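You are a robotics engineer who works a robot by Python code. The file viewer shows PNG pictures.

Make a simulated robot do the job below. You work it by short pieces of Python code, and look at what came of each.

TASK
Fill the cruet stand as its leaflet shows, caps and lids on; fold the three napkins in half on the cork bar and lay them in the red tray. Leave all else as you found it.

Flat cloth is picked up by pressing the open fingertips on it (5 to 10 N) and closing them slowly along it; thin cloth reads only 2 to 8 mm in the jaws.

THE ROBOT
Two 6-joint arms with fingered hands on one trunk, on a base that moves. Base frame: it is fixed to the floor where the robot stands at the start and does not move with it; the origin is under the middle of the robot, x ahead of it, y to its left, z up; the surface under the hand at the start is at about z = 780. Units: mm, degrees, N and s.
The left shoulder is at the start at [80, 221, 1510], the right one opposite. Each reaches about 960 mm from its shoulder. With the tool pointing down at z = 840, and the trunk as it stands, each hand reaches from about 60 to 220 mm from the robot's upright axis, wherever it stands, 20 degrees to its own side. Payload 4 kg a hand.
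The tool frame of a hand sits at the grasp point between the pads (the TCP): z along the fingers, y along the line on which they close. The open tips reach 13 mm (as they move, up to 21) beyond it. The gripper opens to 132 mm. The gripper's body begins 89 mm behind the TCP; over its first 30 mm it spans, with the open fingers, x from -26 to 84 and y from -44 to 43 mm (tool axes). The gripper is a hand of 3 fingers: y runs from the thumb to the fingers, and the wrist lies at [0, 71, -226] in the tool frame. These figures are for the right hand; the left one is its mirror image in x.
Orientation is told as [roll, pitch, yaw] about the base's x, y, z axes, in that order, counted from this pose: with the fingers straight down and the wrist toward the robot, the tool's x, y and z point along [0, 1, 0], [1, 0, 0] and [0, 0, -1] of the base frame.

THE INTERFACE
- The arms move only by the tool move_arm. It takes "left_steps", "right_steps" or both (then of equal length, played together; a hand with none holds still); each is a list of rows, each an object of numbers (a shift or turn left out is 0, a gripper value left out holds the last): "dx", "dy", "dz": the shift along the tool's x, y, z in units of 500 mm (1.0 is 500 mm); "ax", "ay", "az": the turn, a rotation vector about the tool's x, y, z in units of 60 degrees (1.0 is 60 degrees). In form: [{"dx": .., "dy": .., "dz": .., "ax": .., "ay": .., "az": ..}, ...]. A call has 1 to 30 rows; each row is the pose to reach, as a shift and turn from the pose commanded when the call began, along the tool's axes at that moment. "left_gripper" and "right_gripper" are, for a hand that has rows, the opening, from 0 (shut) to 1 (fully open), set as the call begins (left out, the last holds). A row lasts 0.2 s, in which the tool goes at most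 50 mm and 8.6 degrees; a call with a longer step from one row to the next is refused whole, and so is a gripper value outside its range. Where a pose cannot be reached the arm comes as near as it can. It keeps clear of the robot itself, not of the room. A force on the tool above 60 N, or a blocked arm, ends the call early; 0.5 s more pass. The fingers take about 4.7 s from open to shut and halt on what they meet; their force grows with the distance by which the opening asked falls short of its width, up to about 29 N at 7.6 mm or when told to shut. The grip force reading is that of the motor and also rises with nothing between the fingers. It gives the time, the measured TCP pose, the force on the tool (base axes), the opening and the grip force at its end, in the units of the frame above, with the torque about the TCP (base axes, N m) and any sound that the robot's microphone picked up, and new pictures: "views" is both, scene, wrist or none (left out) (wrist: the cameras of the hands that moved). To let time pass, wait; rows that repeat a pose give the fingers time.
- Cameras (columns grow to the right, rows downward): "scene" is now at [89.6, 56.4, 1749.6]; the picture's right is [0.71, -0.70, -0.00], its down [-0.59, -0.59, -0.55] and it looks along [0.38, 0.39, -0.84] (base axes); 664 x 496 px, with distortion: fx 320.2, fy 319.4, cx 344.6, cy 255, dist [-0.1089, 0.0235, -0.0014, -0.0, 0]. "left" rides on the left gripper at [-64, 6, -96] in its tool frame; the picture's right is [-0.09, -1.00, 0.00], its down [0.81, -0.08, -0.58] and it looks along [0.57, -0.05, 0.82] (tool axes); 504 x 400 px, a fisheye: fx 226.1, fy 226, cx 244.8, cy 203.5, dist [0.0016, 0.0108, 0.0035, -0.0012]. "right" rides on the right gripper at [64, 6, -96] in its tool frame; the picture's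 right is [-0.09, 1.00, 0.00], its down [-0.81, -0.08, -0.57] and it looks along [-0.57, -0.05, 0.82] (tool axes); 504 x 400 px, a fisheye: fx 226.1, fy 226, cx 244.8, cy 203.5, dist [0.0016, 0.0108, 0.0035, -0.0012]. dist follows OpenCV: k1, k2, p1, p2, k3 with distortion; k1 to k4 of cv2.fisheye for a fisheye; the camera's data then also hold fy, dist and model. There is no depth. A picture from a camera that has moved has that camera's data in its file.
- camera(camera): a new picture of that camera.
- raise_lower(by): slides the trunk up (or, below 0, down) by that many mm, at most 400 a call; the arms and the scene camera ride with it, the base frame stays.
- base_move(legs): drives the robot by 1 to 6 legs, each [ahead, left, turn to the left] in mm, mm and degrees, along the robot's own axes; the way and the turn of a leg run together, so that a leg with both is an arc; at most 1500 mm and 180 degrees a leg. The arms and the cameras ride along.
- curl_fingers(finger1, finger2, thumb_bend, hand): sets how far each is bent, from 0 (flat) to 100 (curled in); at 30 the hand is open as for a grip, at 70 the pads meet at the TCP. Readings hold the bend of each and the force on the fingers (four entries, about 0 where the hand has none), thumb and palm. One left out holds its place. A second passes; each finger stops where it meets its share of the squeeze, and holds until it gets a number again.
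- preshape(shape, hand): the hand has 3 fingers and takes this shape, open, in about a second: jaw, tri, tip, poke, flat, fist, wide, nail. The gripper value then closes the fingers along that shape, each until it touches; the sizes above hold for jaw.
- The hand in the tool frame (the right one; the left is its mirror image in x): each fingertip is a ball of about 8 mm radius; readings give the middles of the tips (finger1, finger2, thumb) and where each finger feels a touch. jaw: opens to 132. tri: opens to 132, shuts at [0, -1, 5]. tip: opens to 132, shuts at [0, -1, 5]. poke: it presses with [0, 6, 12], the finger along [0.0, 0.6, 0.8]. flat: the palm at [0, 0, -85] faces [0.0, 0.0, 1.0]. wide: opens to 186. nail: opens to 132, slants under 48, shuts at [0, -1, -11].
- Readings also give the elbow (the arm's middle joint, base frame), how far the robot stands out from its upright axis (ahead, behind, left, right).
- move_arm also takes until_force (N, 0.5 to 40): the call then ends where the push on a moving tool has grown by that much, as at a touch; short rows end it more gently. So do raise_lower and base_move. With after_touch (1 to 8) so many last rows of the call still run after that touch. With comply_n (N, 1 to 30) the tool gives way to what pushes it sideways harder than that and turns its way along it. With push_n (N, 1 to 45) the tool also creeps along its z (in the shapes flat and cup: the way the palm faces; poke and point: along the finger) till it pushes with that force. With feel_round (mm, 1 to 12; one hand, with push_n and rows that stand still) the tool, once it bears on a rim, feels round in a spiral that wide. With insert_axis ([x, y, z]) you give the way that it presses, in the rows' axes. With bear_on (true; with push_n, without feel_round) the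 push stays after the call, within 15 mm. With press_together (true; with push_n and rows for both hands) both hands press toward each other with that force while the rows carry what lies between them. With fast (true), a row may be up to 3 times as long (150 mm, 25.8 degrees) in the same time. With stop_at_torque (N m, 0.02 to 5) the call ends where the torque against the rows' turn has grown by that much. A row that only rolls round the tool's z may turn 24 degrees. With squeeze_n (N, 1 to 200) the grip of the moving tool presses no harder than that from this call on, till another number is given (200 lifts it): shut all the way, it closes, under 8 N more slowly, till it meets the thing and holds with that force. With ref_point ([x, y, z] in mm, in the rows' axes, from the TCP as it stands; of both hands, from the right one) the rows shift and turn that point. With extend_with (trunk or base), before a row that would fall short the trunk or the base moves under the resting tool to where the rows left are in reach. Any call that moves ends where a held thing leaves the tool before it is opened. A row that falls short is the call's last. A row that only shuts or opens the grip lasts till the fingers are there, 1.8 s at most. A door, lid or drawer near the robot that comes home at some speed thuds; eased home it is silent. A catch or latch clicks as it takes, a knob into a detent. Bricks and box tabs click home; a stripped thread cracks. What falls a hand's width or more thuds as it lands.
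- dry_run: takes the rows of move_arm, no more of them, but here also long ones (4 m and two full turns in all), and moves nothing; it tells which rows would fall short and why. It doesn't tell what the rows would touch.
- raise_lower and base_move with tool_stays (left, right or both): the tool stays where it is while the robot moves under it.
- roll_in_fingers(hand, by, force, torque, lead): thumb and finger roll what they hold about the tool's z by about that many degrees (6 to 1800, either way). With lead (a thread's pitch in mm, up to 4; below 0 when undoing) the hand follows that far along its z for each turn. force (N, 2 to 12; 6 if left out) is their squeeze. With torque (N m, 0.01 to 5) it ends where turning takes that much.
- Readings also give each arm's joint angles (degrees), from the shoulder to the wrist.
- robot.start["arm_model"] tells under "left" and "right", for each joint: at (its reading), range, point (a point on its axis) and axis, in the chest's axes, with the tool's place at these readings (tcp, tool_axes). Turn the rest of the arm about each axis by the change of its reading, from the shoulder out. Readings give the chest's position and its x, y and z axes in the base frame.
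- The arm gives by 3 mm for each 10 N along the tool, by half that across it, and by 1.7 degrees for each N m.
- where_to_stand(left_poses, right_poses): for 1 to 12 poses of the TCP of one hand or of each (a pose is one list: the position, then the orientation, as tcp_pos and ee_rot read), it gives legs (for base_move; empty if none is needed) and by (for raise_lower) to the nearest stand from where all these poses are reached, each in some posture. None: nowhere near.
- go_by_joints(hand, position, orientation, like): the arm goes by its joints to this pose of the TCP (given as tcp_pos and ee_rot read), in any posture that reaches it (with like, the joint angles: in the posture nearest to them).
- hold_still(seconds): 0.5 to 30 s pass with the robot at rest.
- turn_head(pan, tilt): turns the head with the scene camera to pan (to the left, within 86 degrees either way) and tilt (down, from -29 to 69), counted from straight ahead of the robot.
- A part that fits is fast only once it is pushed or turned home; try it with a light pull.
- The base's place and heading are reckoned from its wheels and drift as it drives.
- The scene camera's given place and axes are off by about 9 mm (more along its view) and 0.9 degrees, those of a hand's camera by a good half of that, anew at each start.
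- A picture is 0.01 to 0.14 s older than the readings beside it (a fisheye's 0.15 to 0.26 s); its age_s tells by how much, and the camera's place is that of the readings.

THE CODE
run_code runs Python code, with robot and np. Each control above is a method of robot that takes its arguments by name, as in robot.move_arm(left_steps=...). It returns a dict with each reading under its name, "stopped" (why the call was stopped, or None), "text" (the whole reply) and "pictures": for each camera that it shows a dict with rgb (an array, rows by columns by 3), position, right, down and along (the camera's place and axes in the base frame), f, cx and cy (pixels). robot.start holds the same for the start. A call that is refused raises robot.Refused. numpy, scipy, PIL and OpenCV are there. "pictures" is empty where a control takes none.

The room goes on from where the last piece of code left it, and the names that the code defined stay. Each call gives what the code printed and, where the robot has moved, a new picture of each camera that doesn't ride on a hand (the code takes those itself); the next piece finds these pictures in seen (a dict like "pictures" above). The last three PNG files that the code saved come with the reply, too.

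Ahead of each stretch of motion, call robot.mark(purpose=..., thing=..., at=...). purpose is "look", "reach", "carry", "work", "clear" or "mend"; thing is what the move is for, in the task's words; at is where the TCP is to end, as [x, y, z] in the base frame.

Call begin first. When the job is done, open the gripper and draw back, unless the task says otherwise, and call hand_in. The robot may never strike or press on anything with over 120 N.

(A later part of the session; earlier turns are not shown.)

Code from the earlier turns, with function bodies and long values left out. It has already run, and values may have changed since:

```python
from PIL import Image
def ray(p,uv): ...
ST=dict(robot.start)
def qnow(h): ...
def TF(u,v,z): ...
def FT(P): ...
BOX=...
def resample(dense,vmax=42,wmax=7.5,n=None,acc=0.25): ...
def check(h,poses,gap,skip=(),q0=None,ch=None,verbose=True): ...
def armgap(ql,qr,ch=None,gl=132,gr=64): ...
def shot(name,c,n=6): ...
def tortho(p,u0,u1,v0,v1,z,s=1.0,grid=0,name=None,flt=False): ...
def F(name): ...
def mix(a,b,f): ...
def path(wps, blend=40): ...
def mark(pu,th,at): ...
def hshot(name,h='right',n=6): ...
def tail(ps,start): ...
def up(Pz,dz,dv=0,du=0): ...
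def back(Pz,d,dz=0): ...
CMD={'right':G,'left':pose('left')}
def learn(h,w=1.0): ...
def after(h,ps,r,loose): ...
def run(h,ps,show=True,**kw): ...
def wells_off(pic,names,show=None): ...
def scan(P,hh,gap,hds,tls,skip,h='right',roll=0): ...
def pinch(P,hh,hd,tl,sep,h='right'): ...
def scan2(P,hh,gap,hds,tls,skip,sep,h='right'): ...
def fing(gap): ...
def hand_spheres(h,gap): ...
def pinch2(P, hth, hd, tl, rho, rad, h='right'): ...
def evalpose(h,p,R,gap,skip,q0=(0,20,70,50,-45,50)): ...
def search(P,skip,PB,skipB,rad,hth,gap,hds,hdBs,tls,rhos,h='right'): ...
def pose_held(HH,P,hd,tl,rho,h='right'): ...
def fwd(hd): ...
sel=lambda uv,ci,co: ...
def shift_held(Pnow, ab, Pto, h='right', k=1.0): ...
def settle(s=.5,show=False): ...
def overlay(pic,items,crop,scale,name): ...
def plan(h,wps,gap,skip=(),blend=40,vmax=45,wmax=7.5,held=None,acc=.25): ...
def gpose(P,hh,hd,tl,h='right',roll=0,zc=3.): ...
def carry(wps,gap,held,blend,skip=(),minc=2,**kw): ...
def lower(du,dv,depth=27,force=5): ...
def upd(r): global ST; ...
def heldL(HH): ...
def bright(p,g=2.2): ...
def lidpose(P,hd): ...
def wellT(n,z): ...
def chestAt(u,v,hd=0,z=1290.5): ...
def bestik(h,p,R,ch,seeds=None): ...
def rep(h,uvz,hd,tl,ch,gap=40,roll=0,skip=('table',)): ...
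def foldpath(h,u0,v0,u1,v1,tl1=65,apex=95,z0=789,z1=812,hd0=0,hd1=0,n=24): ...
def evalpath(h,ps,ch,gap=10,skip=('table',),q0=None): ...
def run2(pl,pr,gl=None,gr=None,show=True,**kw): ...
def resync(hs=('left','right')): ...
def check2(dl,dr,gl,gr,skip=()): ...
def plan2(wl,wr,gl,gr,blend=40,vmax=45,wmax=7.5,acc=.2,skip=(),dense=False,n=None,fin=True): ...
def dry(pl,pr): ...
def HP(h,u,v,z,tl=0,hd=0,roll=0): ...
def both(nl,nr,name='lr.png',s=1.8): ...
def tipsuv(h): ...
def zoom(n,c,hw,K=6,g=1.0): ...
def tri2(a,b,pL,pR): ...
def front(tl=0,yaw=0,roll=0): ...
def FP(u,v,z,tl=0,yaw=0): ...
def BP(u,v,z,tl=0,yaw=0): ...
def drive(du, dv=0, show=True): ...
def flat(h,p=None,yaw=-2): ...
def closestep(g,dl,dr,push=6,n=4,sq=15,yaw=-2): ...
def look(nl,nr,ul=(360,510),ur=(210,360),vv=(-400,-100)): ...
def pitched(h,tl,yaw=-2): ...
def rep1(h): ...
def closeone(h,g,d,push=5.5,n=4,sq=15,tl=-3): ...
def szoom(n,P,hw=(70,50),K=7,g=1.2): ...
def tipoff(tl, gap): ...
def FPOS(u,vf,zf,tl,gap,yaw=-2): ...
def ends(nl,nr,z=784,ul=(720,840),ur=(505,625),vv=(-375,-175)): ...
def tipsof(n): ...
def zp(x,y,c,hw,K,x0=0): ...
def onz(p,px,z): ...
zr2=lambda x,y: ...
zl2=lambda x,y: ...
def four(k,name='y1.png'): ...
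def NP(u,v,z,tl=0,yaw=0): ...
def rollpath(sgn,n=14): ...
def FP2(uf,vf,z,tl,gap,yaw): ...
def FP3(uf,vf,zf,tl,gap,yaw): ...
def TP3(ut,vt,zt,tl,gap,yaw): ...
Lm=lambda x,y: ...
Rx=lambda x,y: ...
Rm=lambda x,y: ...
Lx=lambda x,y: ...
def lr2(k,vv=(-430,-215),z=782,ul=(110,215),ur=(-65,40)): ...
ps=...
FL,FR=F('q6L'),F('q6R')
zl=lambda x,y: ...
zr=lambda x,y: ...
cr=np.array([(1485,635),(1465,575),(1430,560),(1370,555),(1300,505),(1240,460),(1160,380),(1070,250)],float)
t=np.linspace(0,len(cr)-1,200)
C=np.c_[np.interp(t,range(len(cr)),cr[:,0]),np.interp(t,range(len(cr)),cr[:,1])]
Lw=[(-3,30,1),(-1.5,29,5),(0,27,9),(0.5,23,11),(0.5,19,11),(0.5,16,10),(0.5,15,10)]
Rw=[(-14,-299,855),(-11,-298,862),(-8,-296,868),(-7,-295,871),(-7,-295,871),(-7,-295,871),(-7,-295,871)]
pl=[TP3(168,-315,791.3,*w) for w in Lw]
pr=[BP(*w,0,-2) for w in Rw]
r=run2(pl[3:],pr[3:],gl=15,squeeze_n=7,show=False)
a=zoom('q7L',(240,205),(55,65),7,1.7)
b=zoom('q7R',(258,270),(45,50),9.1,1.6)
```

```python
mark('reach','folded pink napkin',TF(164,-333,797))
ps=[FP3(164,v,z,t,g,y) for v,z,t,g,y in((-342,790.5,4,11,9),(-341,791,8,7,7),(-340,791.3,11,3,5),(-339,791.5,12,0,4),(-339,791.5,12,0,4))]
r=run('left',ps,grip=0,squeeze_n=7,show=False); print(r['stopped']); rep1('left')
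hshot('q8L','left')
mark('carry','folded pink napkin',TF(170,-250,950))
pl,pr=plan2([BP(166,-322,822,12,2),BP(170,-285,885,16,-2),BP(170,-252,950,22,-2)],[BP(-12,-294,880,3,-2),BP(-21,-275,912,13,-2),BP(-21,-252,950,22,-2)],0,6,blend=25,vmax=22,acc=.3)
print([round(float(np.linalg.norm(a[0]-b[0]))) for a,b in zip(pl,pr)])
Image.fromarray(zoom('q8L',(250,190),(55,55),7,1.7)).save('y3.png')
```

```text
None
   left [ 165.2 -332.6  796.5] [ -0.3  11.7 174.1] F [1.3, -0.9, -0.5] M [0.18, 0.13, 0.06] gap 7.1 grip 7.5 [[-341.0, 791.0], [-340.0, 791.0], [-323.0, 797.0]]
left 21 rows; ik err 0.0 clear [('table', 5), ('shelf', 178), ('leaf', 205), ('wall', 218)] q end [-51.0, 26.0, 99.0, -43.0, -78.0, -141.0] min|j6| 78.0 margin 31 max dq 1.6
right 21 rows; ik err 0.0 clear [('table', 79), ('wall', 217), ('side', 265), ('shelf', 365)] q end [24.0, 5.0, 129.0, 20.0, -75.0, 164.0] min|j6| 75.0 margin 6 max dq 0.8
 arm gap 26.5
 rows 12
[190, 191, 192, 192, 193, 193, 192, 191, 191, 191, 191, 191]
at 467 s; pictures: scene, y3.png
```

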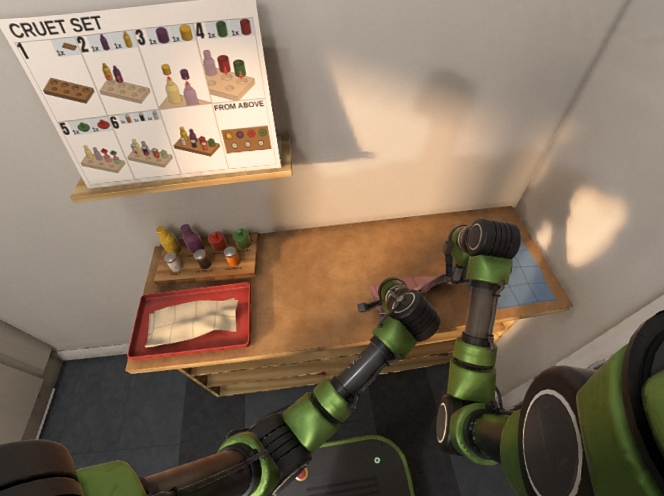

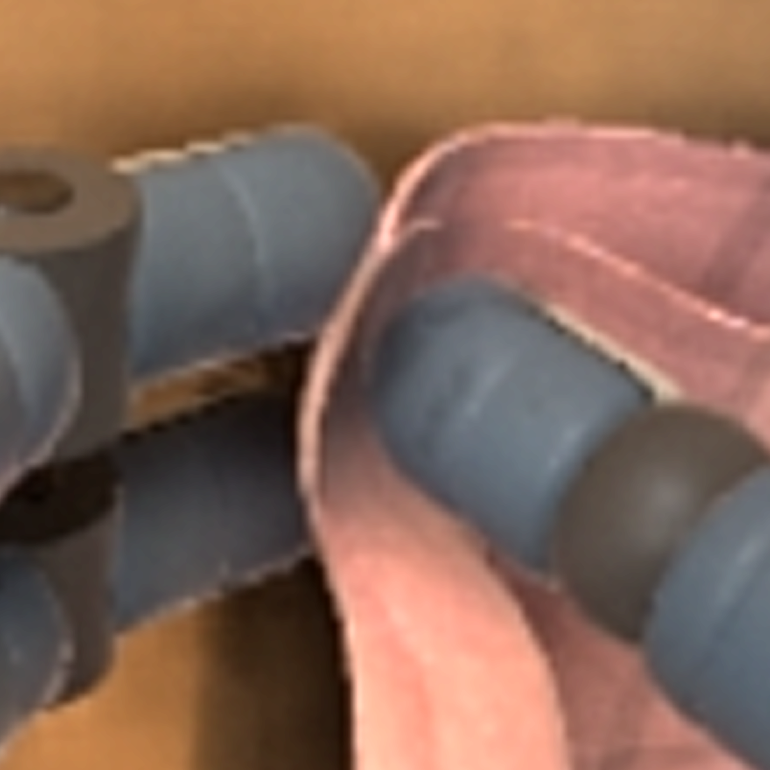

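```python
r=run2(pl,pr,gl=0,gr=0,show=False); print(r['stopped']); rep1('left');rep1('right')
hshot('r0L','left');hshot('r0R','right'); both('r0L','r0R'); shot('r0S','scene',4)
Image.fromarray(szoom('r0S',TF(70,-250,890),(60,40),11,1.5)).save('y2.png')
a=zoom('r0L',(245,170),(60,75),6,1.6); b=zoom('r0R',(240,170),(60,75),6,1.6)
Image.fromarray(np.hstack([a,b])).save('y1.png')
```

```text
None
   left [ 170.1 -251.9  948.3] [-1.000e-01  2.180e+01  1.681e+02] F [1.0, -2.1, -1.4] M [0.27, -0.01, 0.15] gap 6.9 grip 6.8 [[-258.0, 942.0], [-259.0, 941.0], [-243.0, 950.0]]
   right [ -21.1 -251.5  949.8] [ -0.3  21.9 168.3] F [-0.8, -0.8, -1.1] M [0.06, -0.23, 0.05] gap 8.5 grip 7.2 [[-258.0, 943.0], [-258.0, 942.0], [-244.0, 951.0]]
at 470 s; pictures: scene, lr.png, y2.png, y1.png
```

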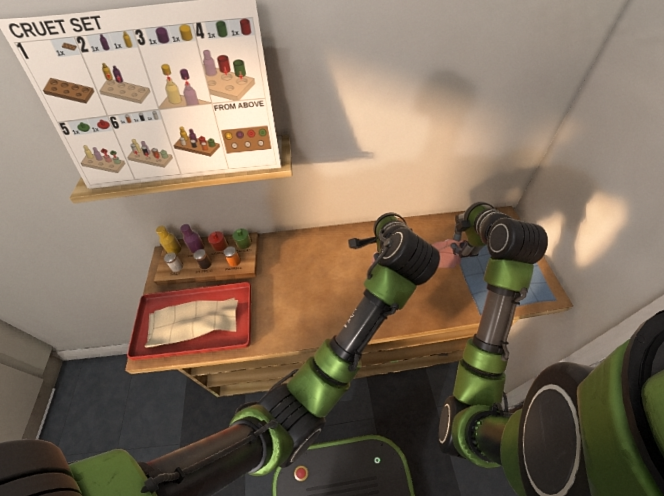

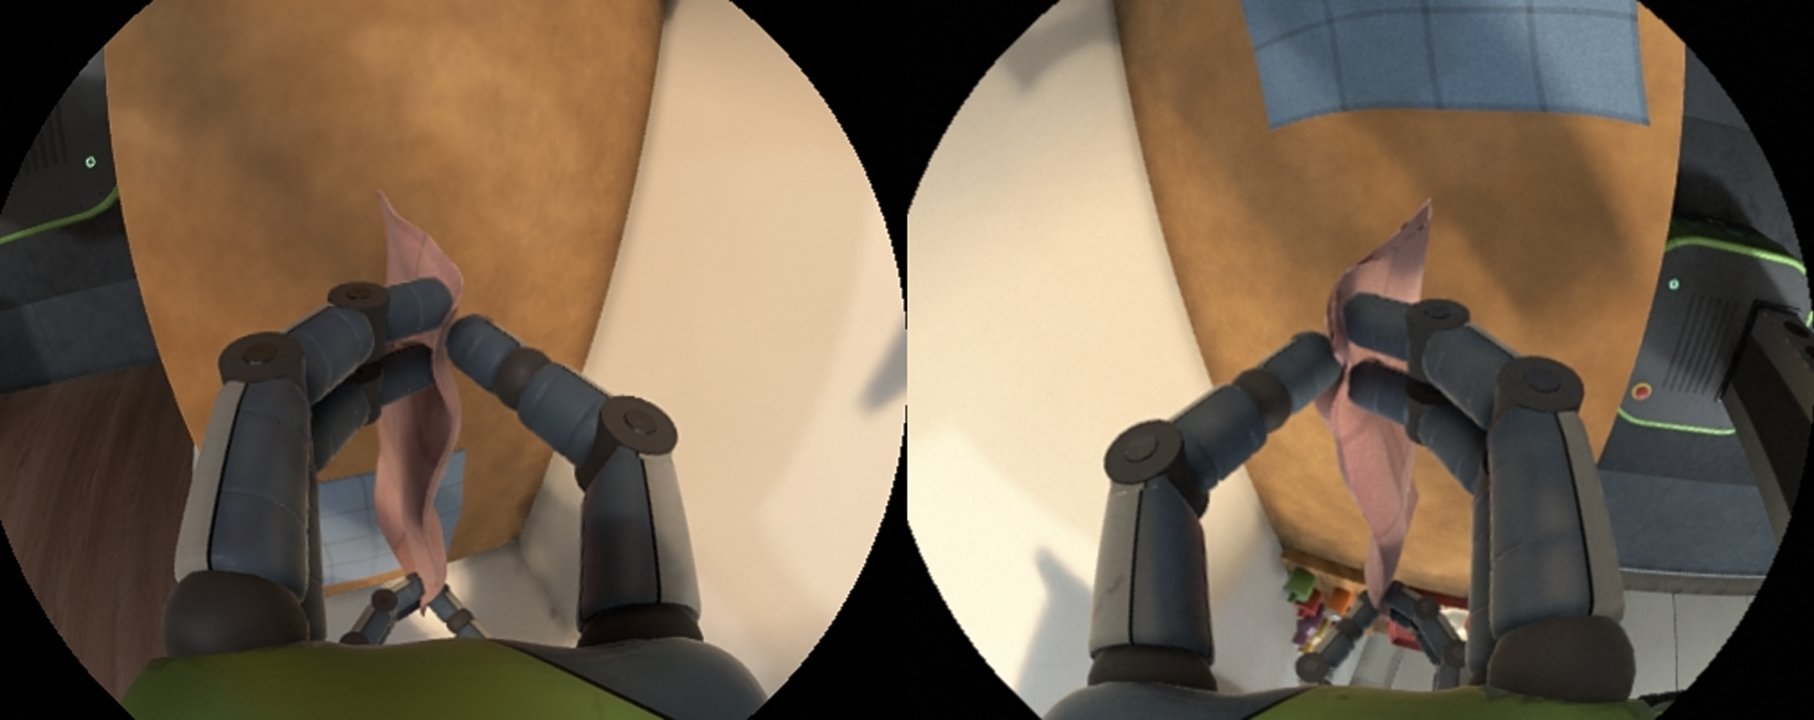

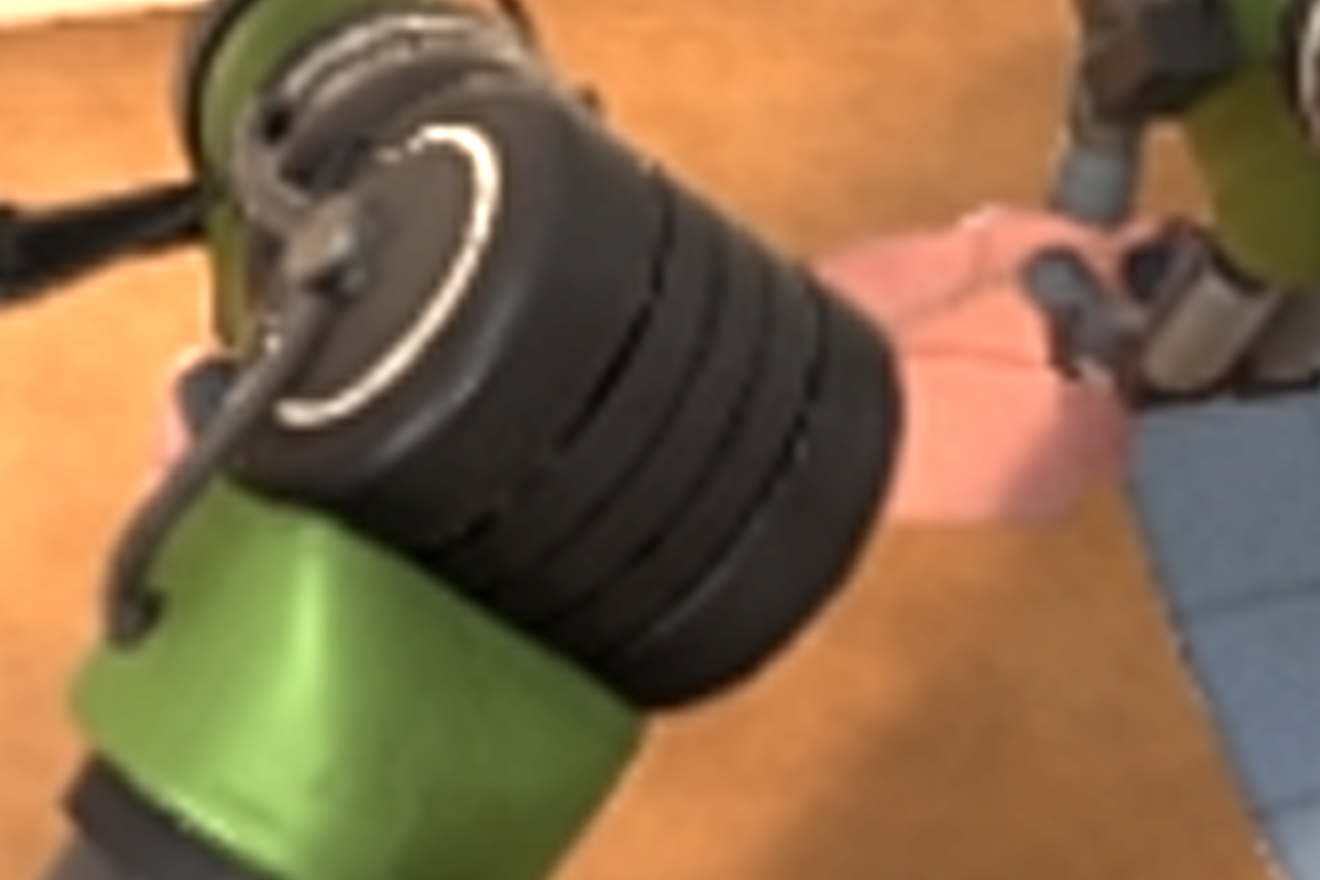

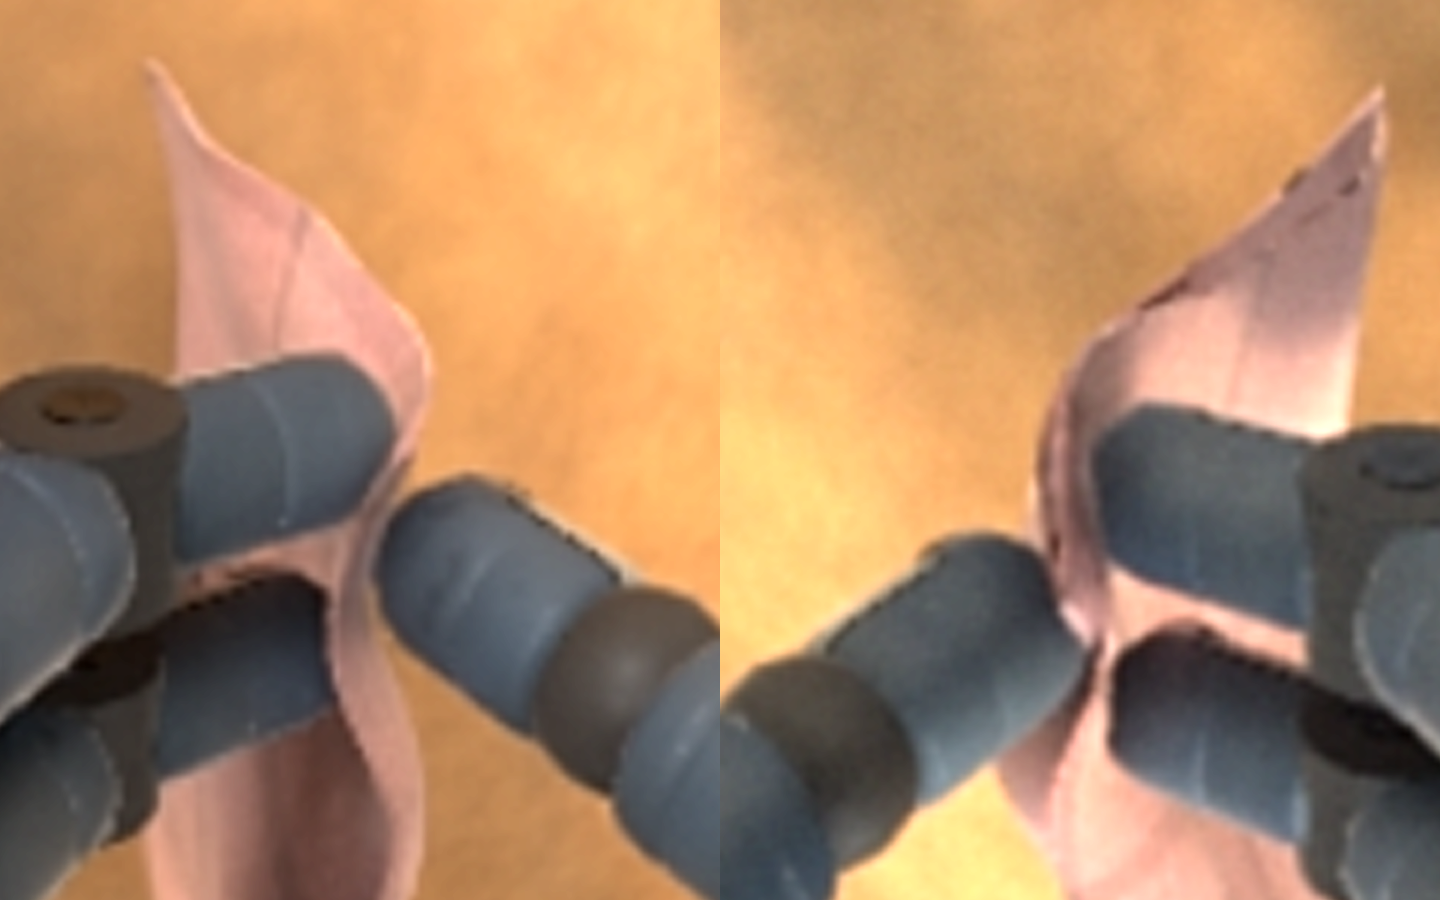

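```python
def ondist(p,px,P,d):
    r_=ray(p,np.array([px],float))[0]; r_/=np.linalg.norm(r_); o=p['position']-P; b=o@r_; t=-b+np.sqrt(b*b-o@o+d*d); return FT(p['position']+t*r_)
print(ondist(F('r0L'),(210,105.3),TF(170,-252,945),103),ondist(F('r0R'),(290.5,109.7),TF(-21,-252,946),100))
mark('carry','folded pink napkin',TF(764,-252,948))
drive(594,0)
hshot('r1L','left');hshot('r1R','right'); both('r1L','r1R'); shot('r1S','scene',4)
Image.fromarray(np.clip(np.hstack([tortho(F('r1L'),700,850,-400,-160,810,3.5,25),tortho(F('r1R'),490,640,-400,-160,810,3.5,25)])*1.35,0,255).astype(np.uint8)).save('o1.png')
```

```text
[ 196.6 -245.3  845.7] [ -46.  -260.7  849.6]
None base [ 930.9 -797.6    0. ] -0.11261404048148371
t=474.8 stopped=None
 left: uvz [ 760.1 -254.1  948.3] rot [-0.1, 21.8, 168.3] F [0.9, -1.8, -1.1] M [0.24, -0.02, 0.15] gap 6.9 grip 6.9 tips [[-11.8, 8.1, 3.6], [12.4, 9.0, 4.1], [0.2, -9.2, 1.3]] ff [0.0, 0.0, 0.0, 0.1, 0.0, 0.0] q [-51.0, 25.4, 0.0, 99.4, -43.0, -78.2, -140.6]
 right: uvz [ 568.8 -253.6  949.4] rot [-0.2, 22.0, 168.5] F [0.0, -1.1, -1.1] M [0.12, -0.11, 0.06] gap 8.5 grip 7.8 tips [[11.4, 8.7, 4.0], [-12.0, 8.7, 4.4], [-0.2, -7.8, 2.0]] ff [0.0, 0.0, 0.2, 0.0, 0.0, 0.1] q [23.8, 5.2, 0.0, 129.4, 20.3, -75.2, 164.0] 
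 []
at 475 s; pictures: scene, lr.png, o1.png
```

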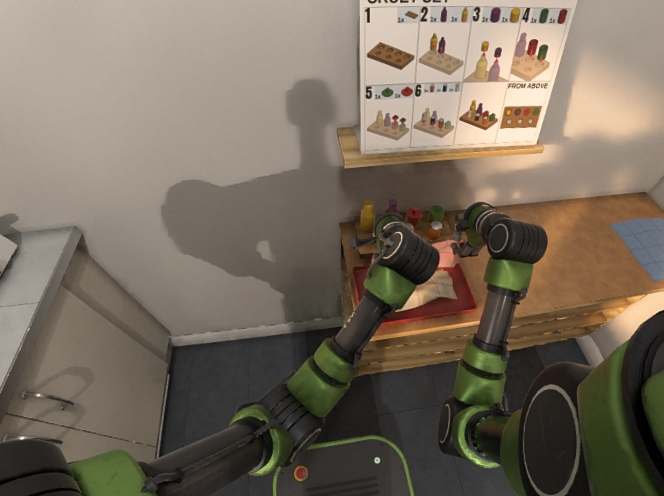

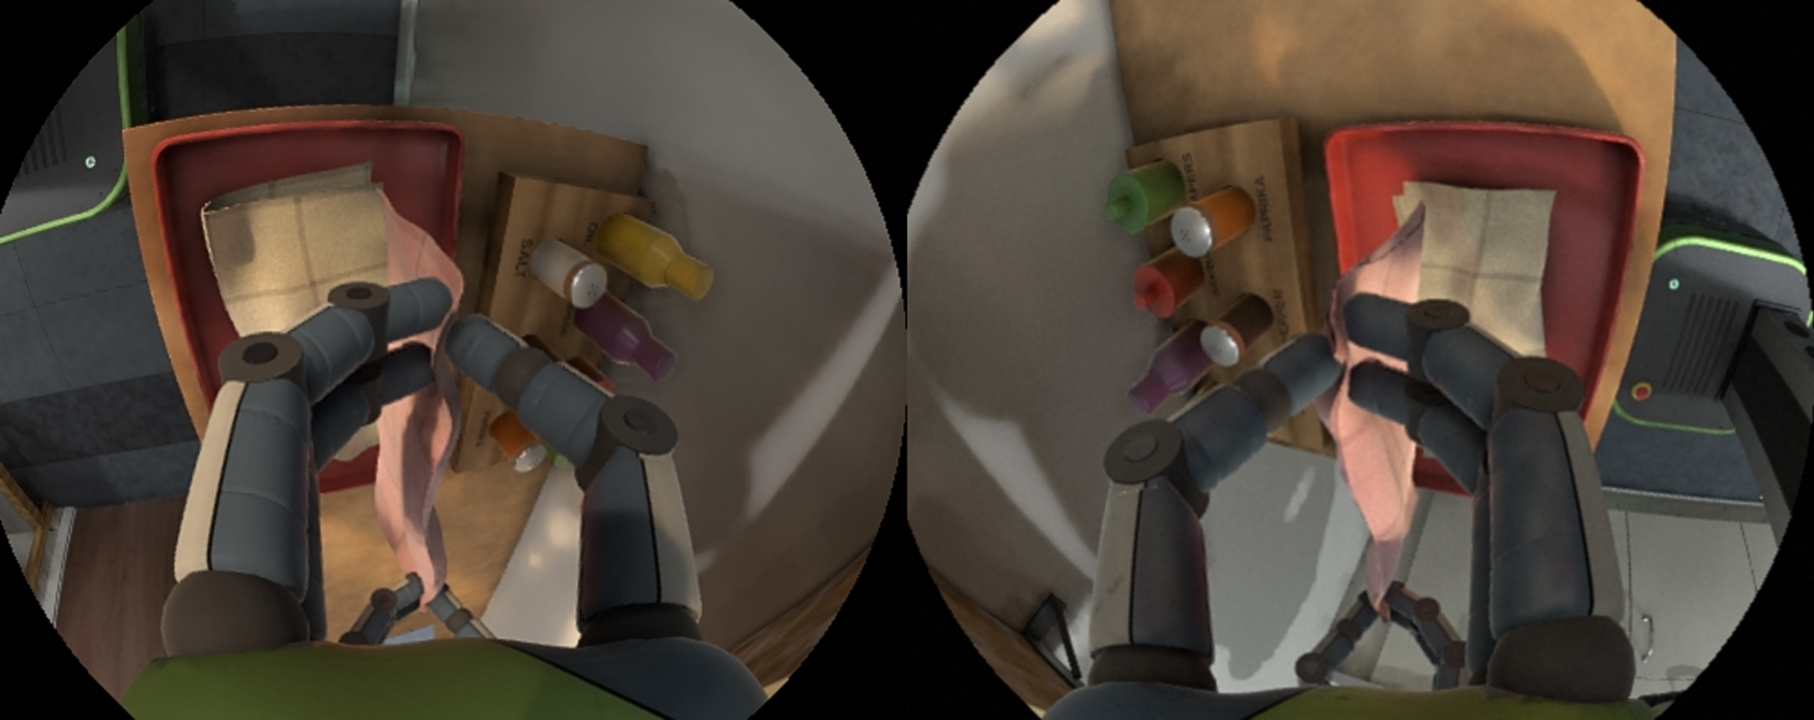

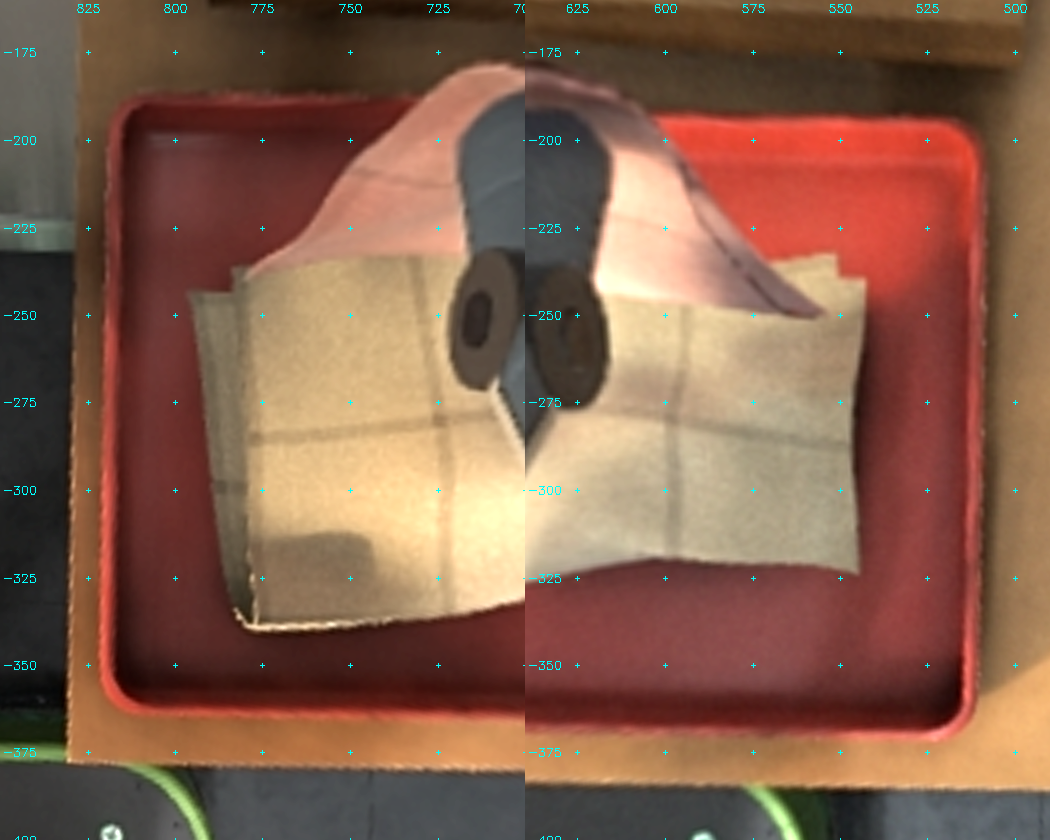

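```python
mark('carry','folded pink napkin',TF(760,-310,822))
W=[(-248,942,22),(-236,930,21),(-223,915,20),(-214,903,19),(-212,894,18),(-218,883,18),(-230,871,20),(-245,859,23),(-262,847,26),(-279,836,30),(-294,828,33),(-305,823,35),(-309,822,36),(-309,822,36)]
pl=[BP(760,v,z,t,-3) for v,z,t in W]; pr=[BP(568,v-4*min(1,k/4),z,t,-3) for k,(v,z,t) in enumerate(W)]
check2([CMD['left']]+pl,[CMD['right']]+pr,20,20,())
r=run2(pl,pr,show=False); print(r['stopped']); rep1('left');rep1('right')
hshot('r2L','left');hshot('r2R','right'); both('r2L','r2R'); ends('r2L','r2R',z=789,ul=(705,830),ur=(500,625),vv=(-380,-180))
```

```text
left 23 rows; ik err 0.0 clear [('trN', 3), ('table', 20), ('trL', 37), ('trF', 54)] q end [-60.0, 9.0, 93.0, -67.0, -63.0, -112.0] min|j6| 63.0 margin 31 max dq 3.0
right 23 rows; ik err 0.0 clear [('trN', 0), ('table', 20), ('trR', 29), ('trF', 56)] q end [32.0, -19.0, 123.0, 48.0, -40.0, 132.0] min|j6| 40.0 margin 7 max dq 5.1
 arm gap 75.6
None
   left [ 759.5 -308.9  822. ] [1.000e-01 3.590e+01 1.673e+02] F [2.5, -2.8, -1.4] M [0.31, 0.05, 0.28] gap 6.9 grip 7.1 [[-313.0, 814.0], [-314.0, 813.0], [-301.0, 826.0]]
   right [ 568.1 -312.5  822.6] [-1.000e-01  3.600e+01  1.672e+02] F [0.0, -0.7, -0.9] M [0.04, -0.13, 0.04] gap 8.5 grip 7.2 [[-318.0, 814.0], [-316.0, 814.0], [-305.0, 826.0]]
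at 478 s; pictures: scene, lr.png, o1.png
```

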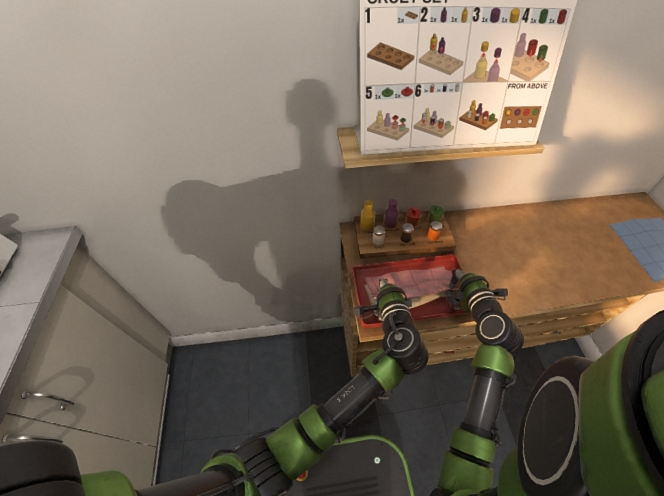

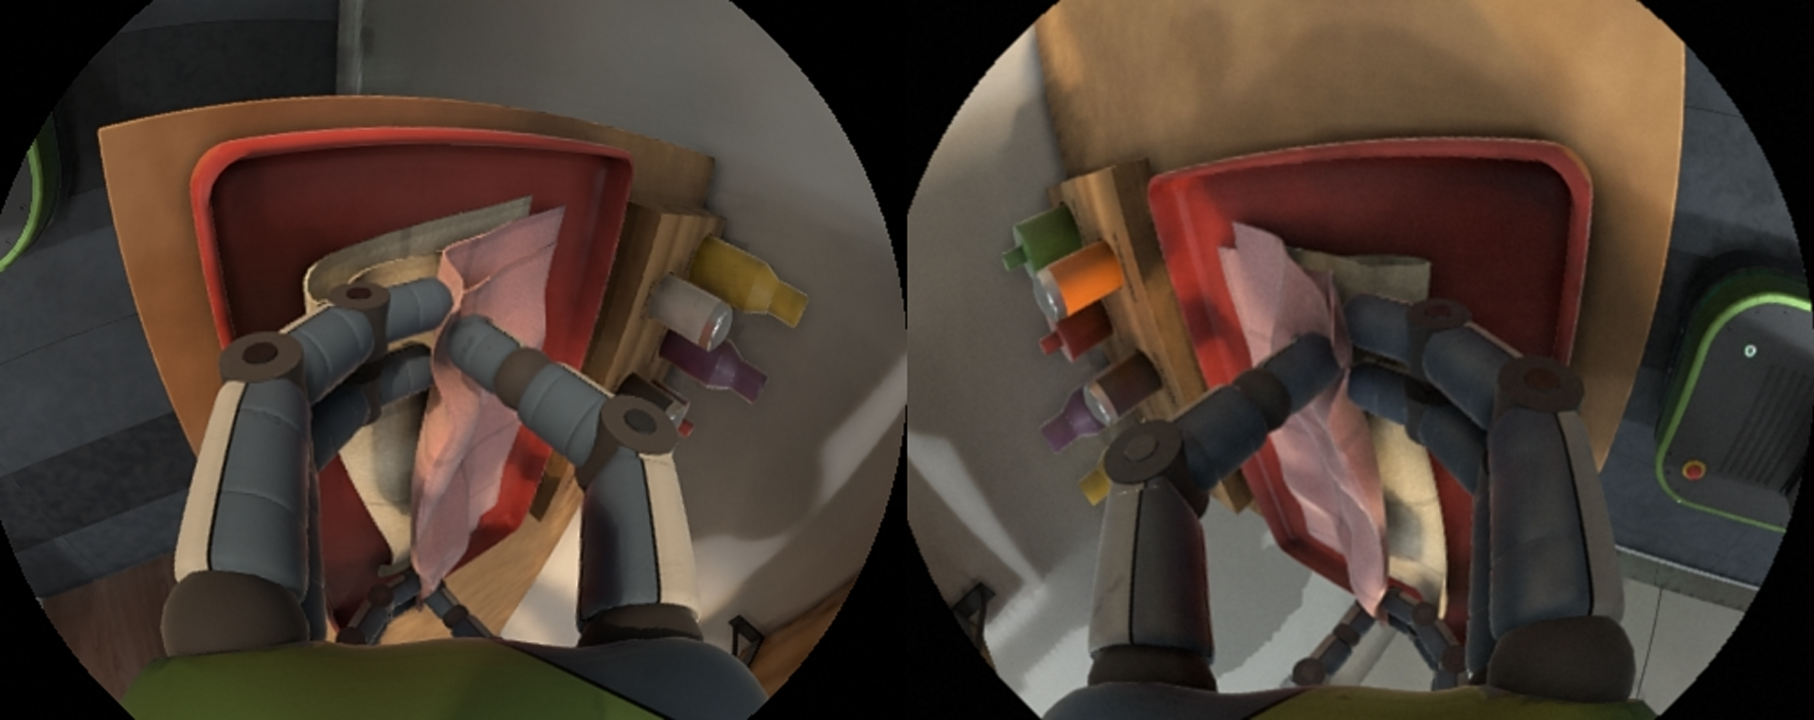

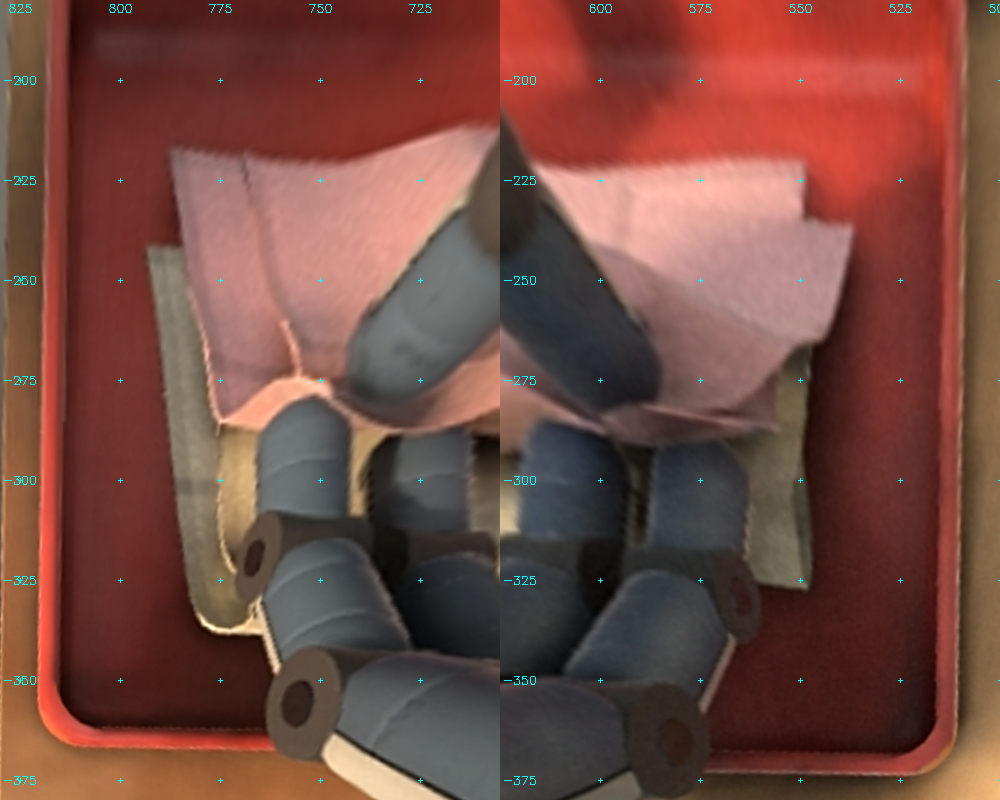

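```python
W=[(-312,822,34),(-316,821,31),(-318,820.5,29)]
pl=[BP(761,v,z,t,-3) for v,z,t in W]; pr=[BP(569,v-4,z+.5,t,-3) for v,z,t in W]
r=run2(pl,pr,show=False); print(r['stopped'])
mark('clear','folded pink napkin',TF(761,-325,885))
W=[(-318,821,29),(-318,821.5,28),(-320,822,27),(-325,824,25),(-331,828,24),(-337,835,23),(-340,846,22),(-338,860,20),(-333,874,18),(-328,883,16),(-326,885,15)]
pl=[BP(761,v,z,t,-3) for v,z,t in W]; pr=[BP(569,v-4,z+.5,t,-3) for v,z,t in W]
check2([CMD['left']]+pl,[CMD['right']]+pr,22,22,())
r=run2(pl,pr,gl=22,gr=22,squeeze_n=15,show=False); print(r['stopped']); rep1('left');rep1('right')
hshot('r3L','left');hshot('r3R','right'); both('r3L','r3R'); ends('r3L','r3R',z=791,ul=(705,830),ur=(500,625),vv=(-380,-180))
```

```text
None
left 11 rows; ik err 0.0 clear [('trN', 1), ('table', 20), ('trL', 36), ('trF', 99)] q end [-55.0, 18.0, 102.0, -41.0, -82.0, -136.0] min|j6| 66.0 margin 33 max dq 2.7
right 11 rows; ik err 0.0 clear [('trN', -2), ('table', 20), ('trR', 30), ('trF', 103)] q end [27.0, -6.0, 133.0, 20.0, -75.0, 160.0] min|j6| 47.0 margin 12 max dq 3.5
 arm gap 74.3
None
   left [ 761.3 -326.2  885.1] [-1.000e-01  1.500e+01  1.672e+02] F [0.5, -0.9, -1.7] M [0.13, -0.08, 0.06] gap 20.0 grip 0.1 [[-343.0, 876.0], [-343.0, 876.0], [-306.0, 887.0]]
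   right [ 569.2 -330.2  885.5] [ -0.2  15.  167.2] F [-0.2, -0.4, -0.4] M [0.01, -0.08, 0.0] gap 22.4 grip 0.1 [[-348.0, 875.0], [-347.0, 876.0], [-310.0, 886.0]]
at 482 s; pictures: scene, lr.png, o1.png
```

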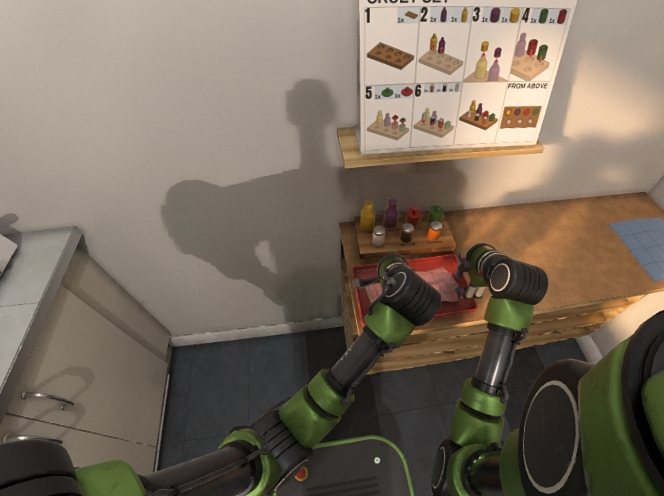

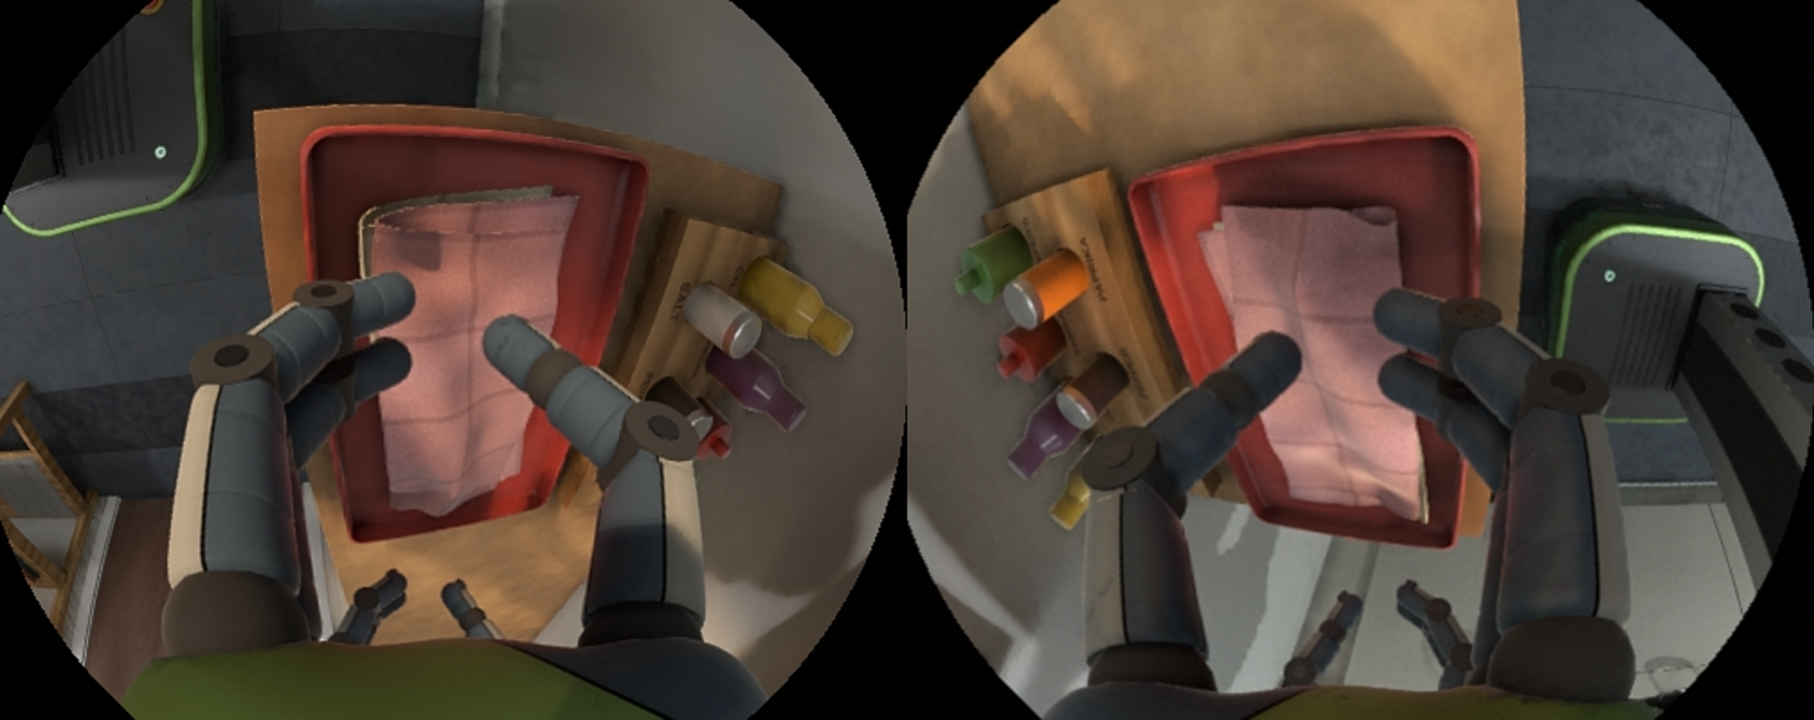

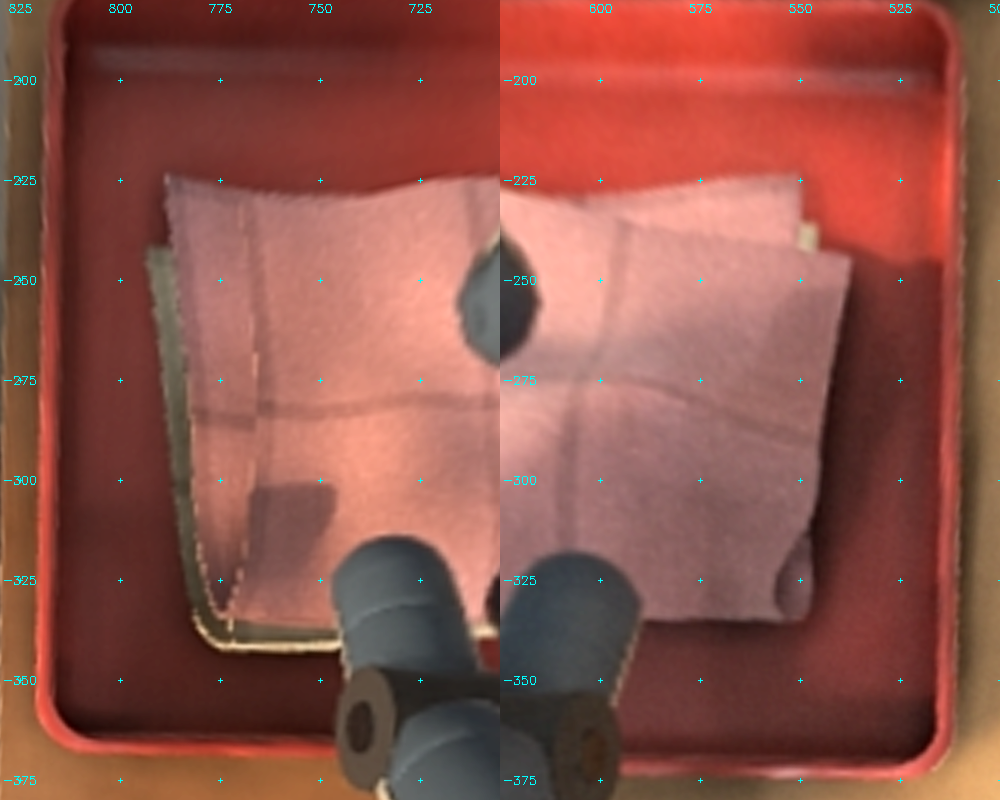

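```python
mark('work','pink napkin in the tray',TP3(572,-250,798,-9,22,-6)[0])
way=[TP3(566,-276,835,-4,22,-6),TP3(564,-269,803,-9,22,-6)]
pr,=[tail(resample(path([CMD['right']]+way,20),22,6,acc=.3),CMD['right'])]
Q=check('right',pr+[TP3(564,-269,797,-9,22,-6),TP3(572,-250,797,-9,22,-6)],22); print(len(pr))
print(' arm gap',min(armgap(qnow('left'),q,None,20,22) for q in Q))
```

```text
right 10 rows; ik err 0.0 clear [('table', 9), ('trF', 25), ('trR', 28), ('trN', 35)] q end [18.0, 11.0, 104.0, 6.0, -84.0, 169.0] min|j6| 77.0 margin 3 max dq 6.2
8
 arm gap 73.73856789256607
at 482 s; pictures: none, as the robot has not moved
```

```python
r=run('right',pr,show=False); rep1('right')
r=run('right',[up(CMD['right'],-d) for d in(2,4,6,8,10)],until_force=3,show=False); print(r['stopped']); rep1('right')
hshot('r4R','right')
fs=[.15,.4,.7,.9,1]
r=run('right',[up(CMD['right'],0,19*f,8*f) for f in fs],push_n=3,show=False); print(r['stopped']); rep1('right')
hshot('r5L','left');hshot('r5R','right'); ends('r5L','r5R',z=791,ul=(705,830),ur=(500,625),vv=(-380,-180))
Image.fromarray(np.clip(tortho(F('r4R'),500,625,-380,-180,791,4,25)*1.35,0,255).astype(np.uint8)).save('y3.png')
```

```text
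right [ 565.9 -286.9  810. ] [  0.   -9.  164.3] F [0.0, -0.6, 1.3] M [0.08, -0.01, -0.01] gap 22.4 grip 0.1 [[-308.0, 808.0], [-305.0, 809.0], [-268.0, 802.0]]
stopped in row 5 (right hand): the force on the tool changed by as much as was asked; the commanded pose now lies on the row's line, as far along as the tool got
   right [ 566.1 -286.6  804.2] [ 1.000e-01 -9.000e+00  1.643e+02] F [-0.3, -0.8, 2.9] M [0.02, -0.06, -0.01] gap 21.7 grip 0.1 [[-308.0, 802.0], [-305.0, 803.0], [-268.0, 797.0]]
None
   right [ 573.8 -268.4  802.9] [ 1.000e-01 -9.000e+00  1.642e+02] F [-1.2, -0.6, 3.7] M [-0.07, -0.06, -0.02] gap 22.8 grip 0.0 [[-289.0, 801.0], [-287.0, 801.0], [-250.0, 795.0]]
at 488 s; pictures: scene, o1.png, y3.png
```

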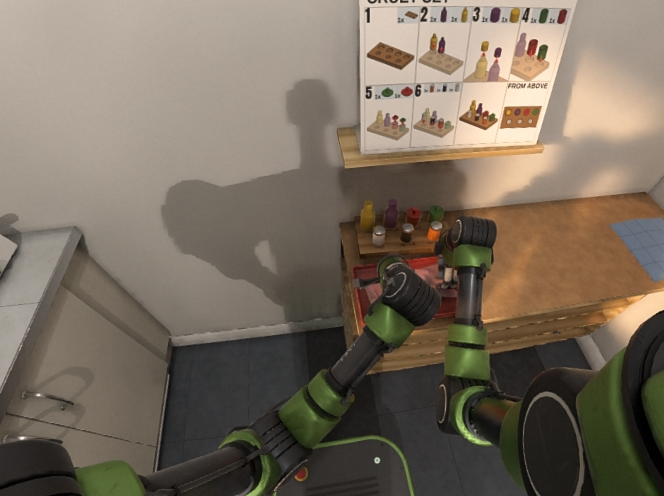

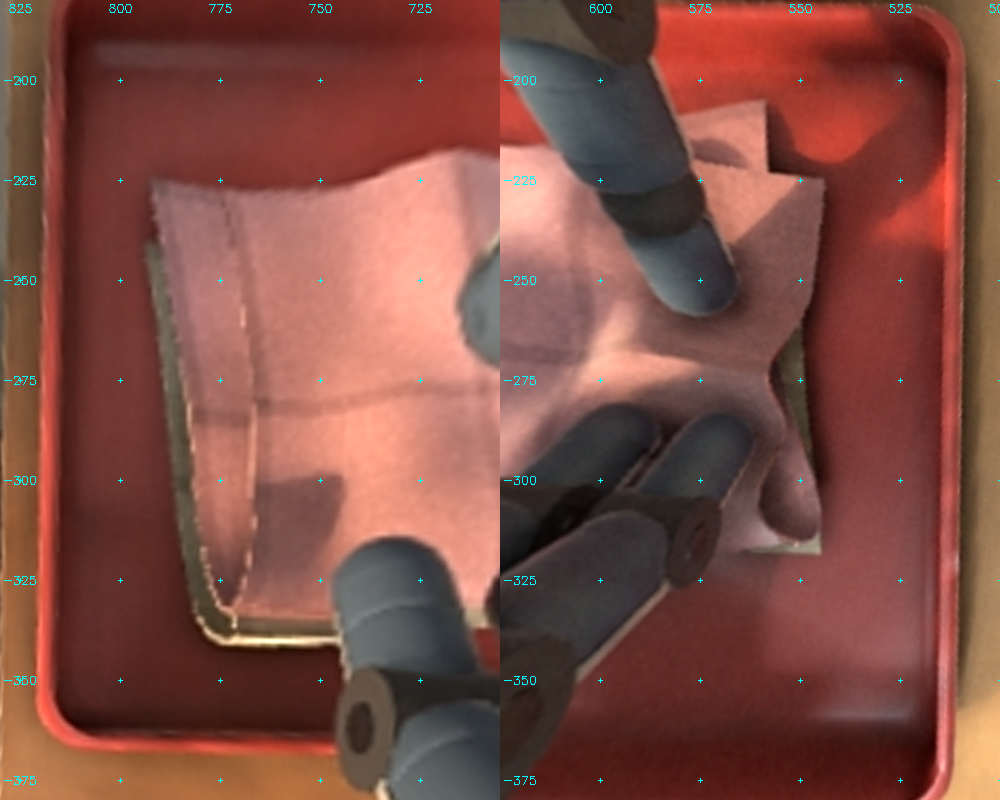

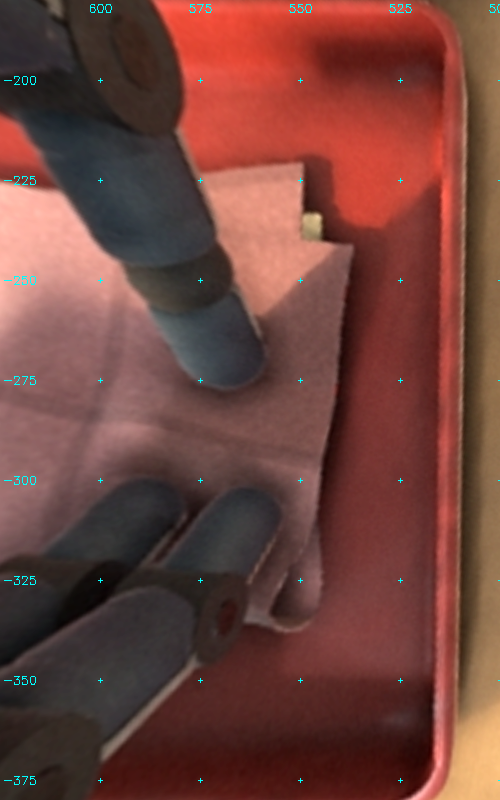

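```python
mark('clear','pink napkin in the tray',TF(572,-265,880))
resync(('right',))
p0=CMD['right']
pl,pr=plan2([BP(761,-300,885,10,-2),BP(761,-268,882,5,-2)],[up(p0,22),BP(572,-268,882,5,-4)],22,22,blend=15,vmax=22,acc=.3)
r=run2(pl,pr,show=False); print(r['stopped']); rep1('left');rep1('right')
hshot('r6L','left');hshot('r6R','right'); ends('r6L','r6R',z=791,ul=(705,830),ur=(500,625),vv=(-380,-180))
Image.fromarray(np.clip(tortho(F('p8S'),-420,-30,-420,-80,780.5,2.5,25)*1.2,0,255).astype(np.uint8)).save('y3.png')
print(BOX['side'] if 'side' in BOX else BOX.keys()); print(ST['stands out'])
```

```text
left 10 rows; ik err 0.0 clear [('trN', 59), ('trL', 71), ('trF', 80), ('table', 88)] q end [-47.0, 28.0, 90.0, -30.0, -84.0, -141.0] min|j6| 82.0 margin 31 max dq 1.6
right 10 rows; ik err 0.0 clear [('table', 8), ('trF', 24), ('trR', 36), ('stand', 51)] q end [20.0, 8.0, 120.0, 11.0, -84.0, 167.0] min|j6| 84.0 margin 3 max dq 2.2
 arm gap 72.0
 rows 7
None
   left [ 761.  -268.5  882.1] [  0.    5.1 168.2] F [1.0, -1.3, -1.1] M [0.2, 0.08, 0.04] gap 20.0 grip 0.0 [[-287.0, 876.0], [-286.0, 876.0], [-248.0, 880.0]]
   right [ 571.9 -267.6  880.8] [  0.2   5.  166.2] F [-0.5, -0.3, 0.0] M [0.03, -0.09, 0.0] gap 22.1 grip 0.0 [[-287.0, 874.0], [-286.0, 875.0], [-247.0, 877.0]]
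[-600, -375, -900, 100, 0, 2500]
[590.0, 290.0, 320.0, 450.0]
at 489 s; pictures: scene, o1.png, y3.png
```

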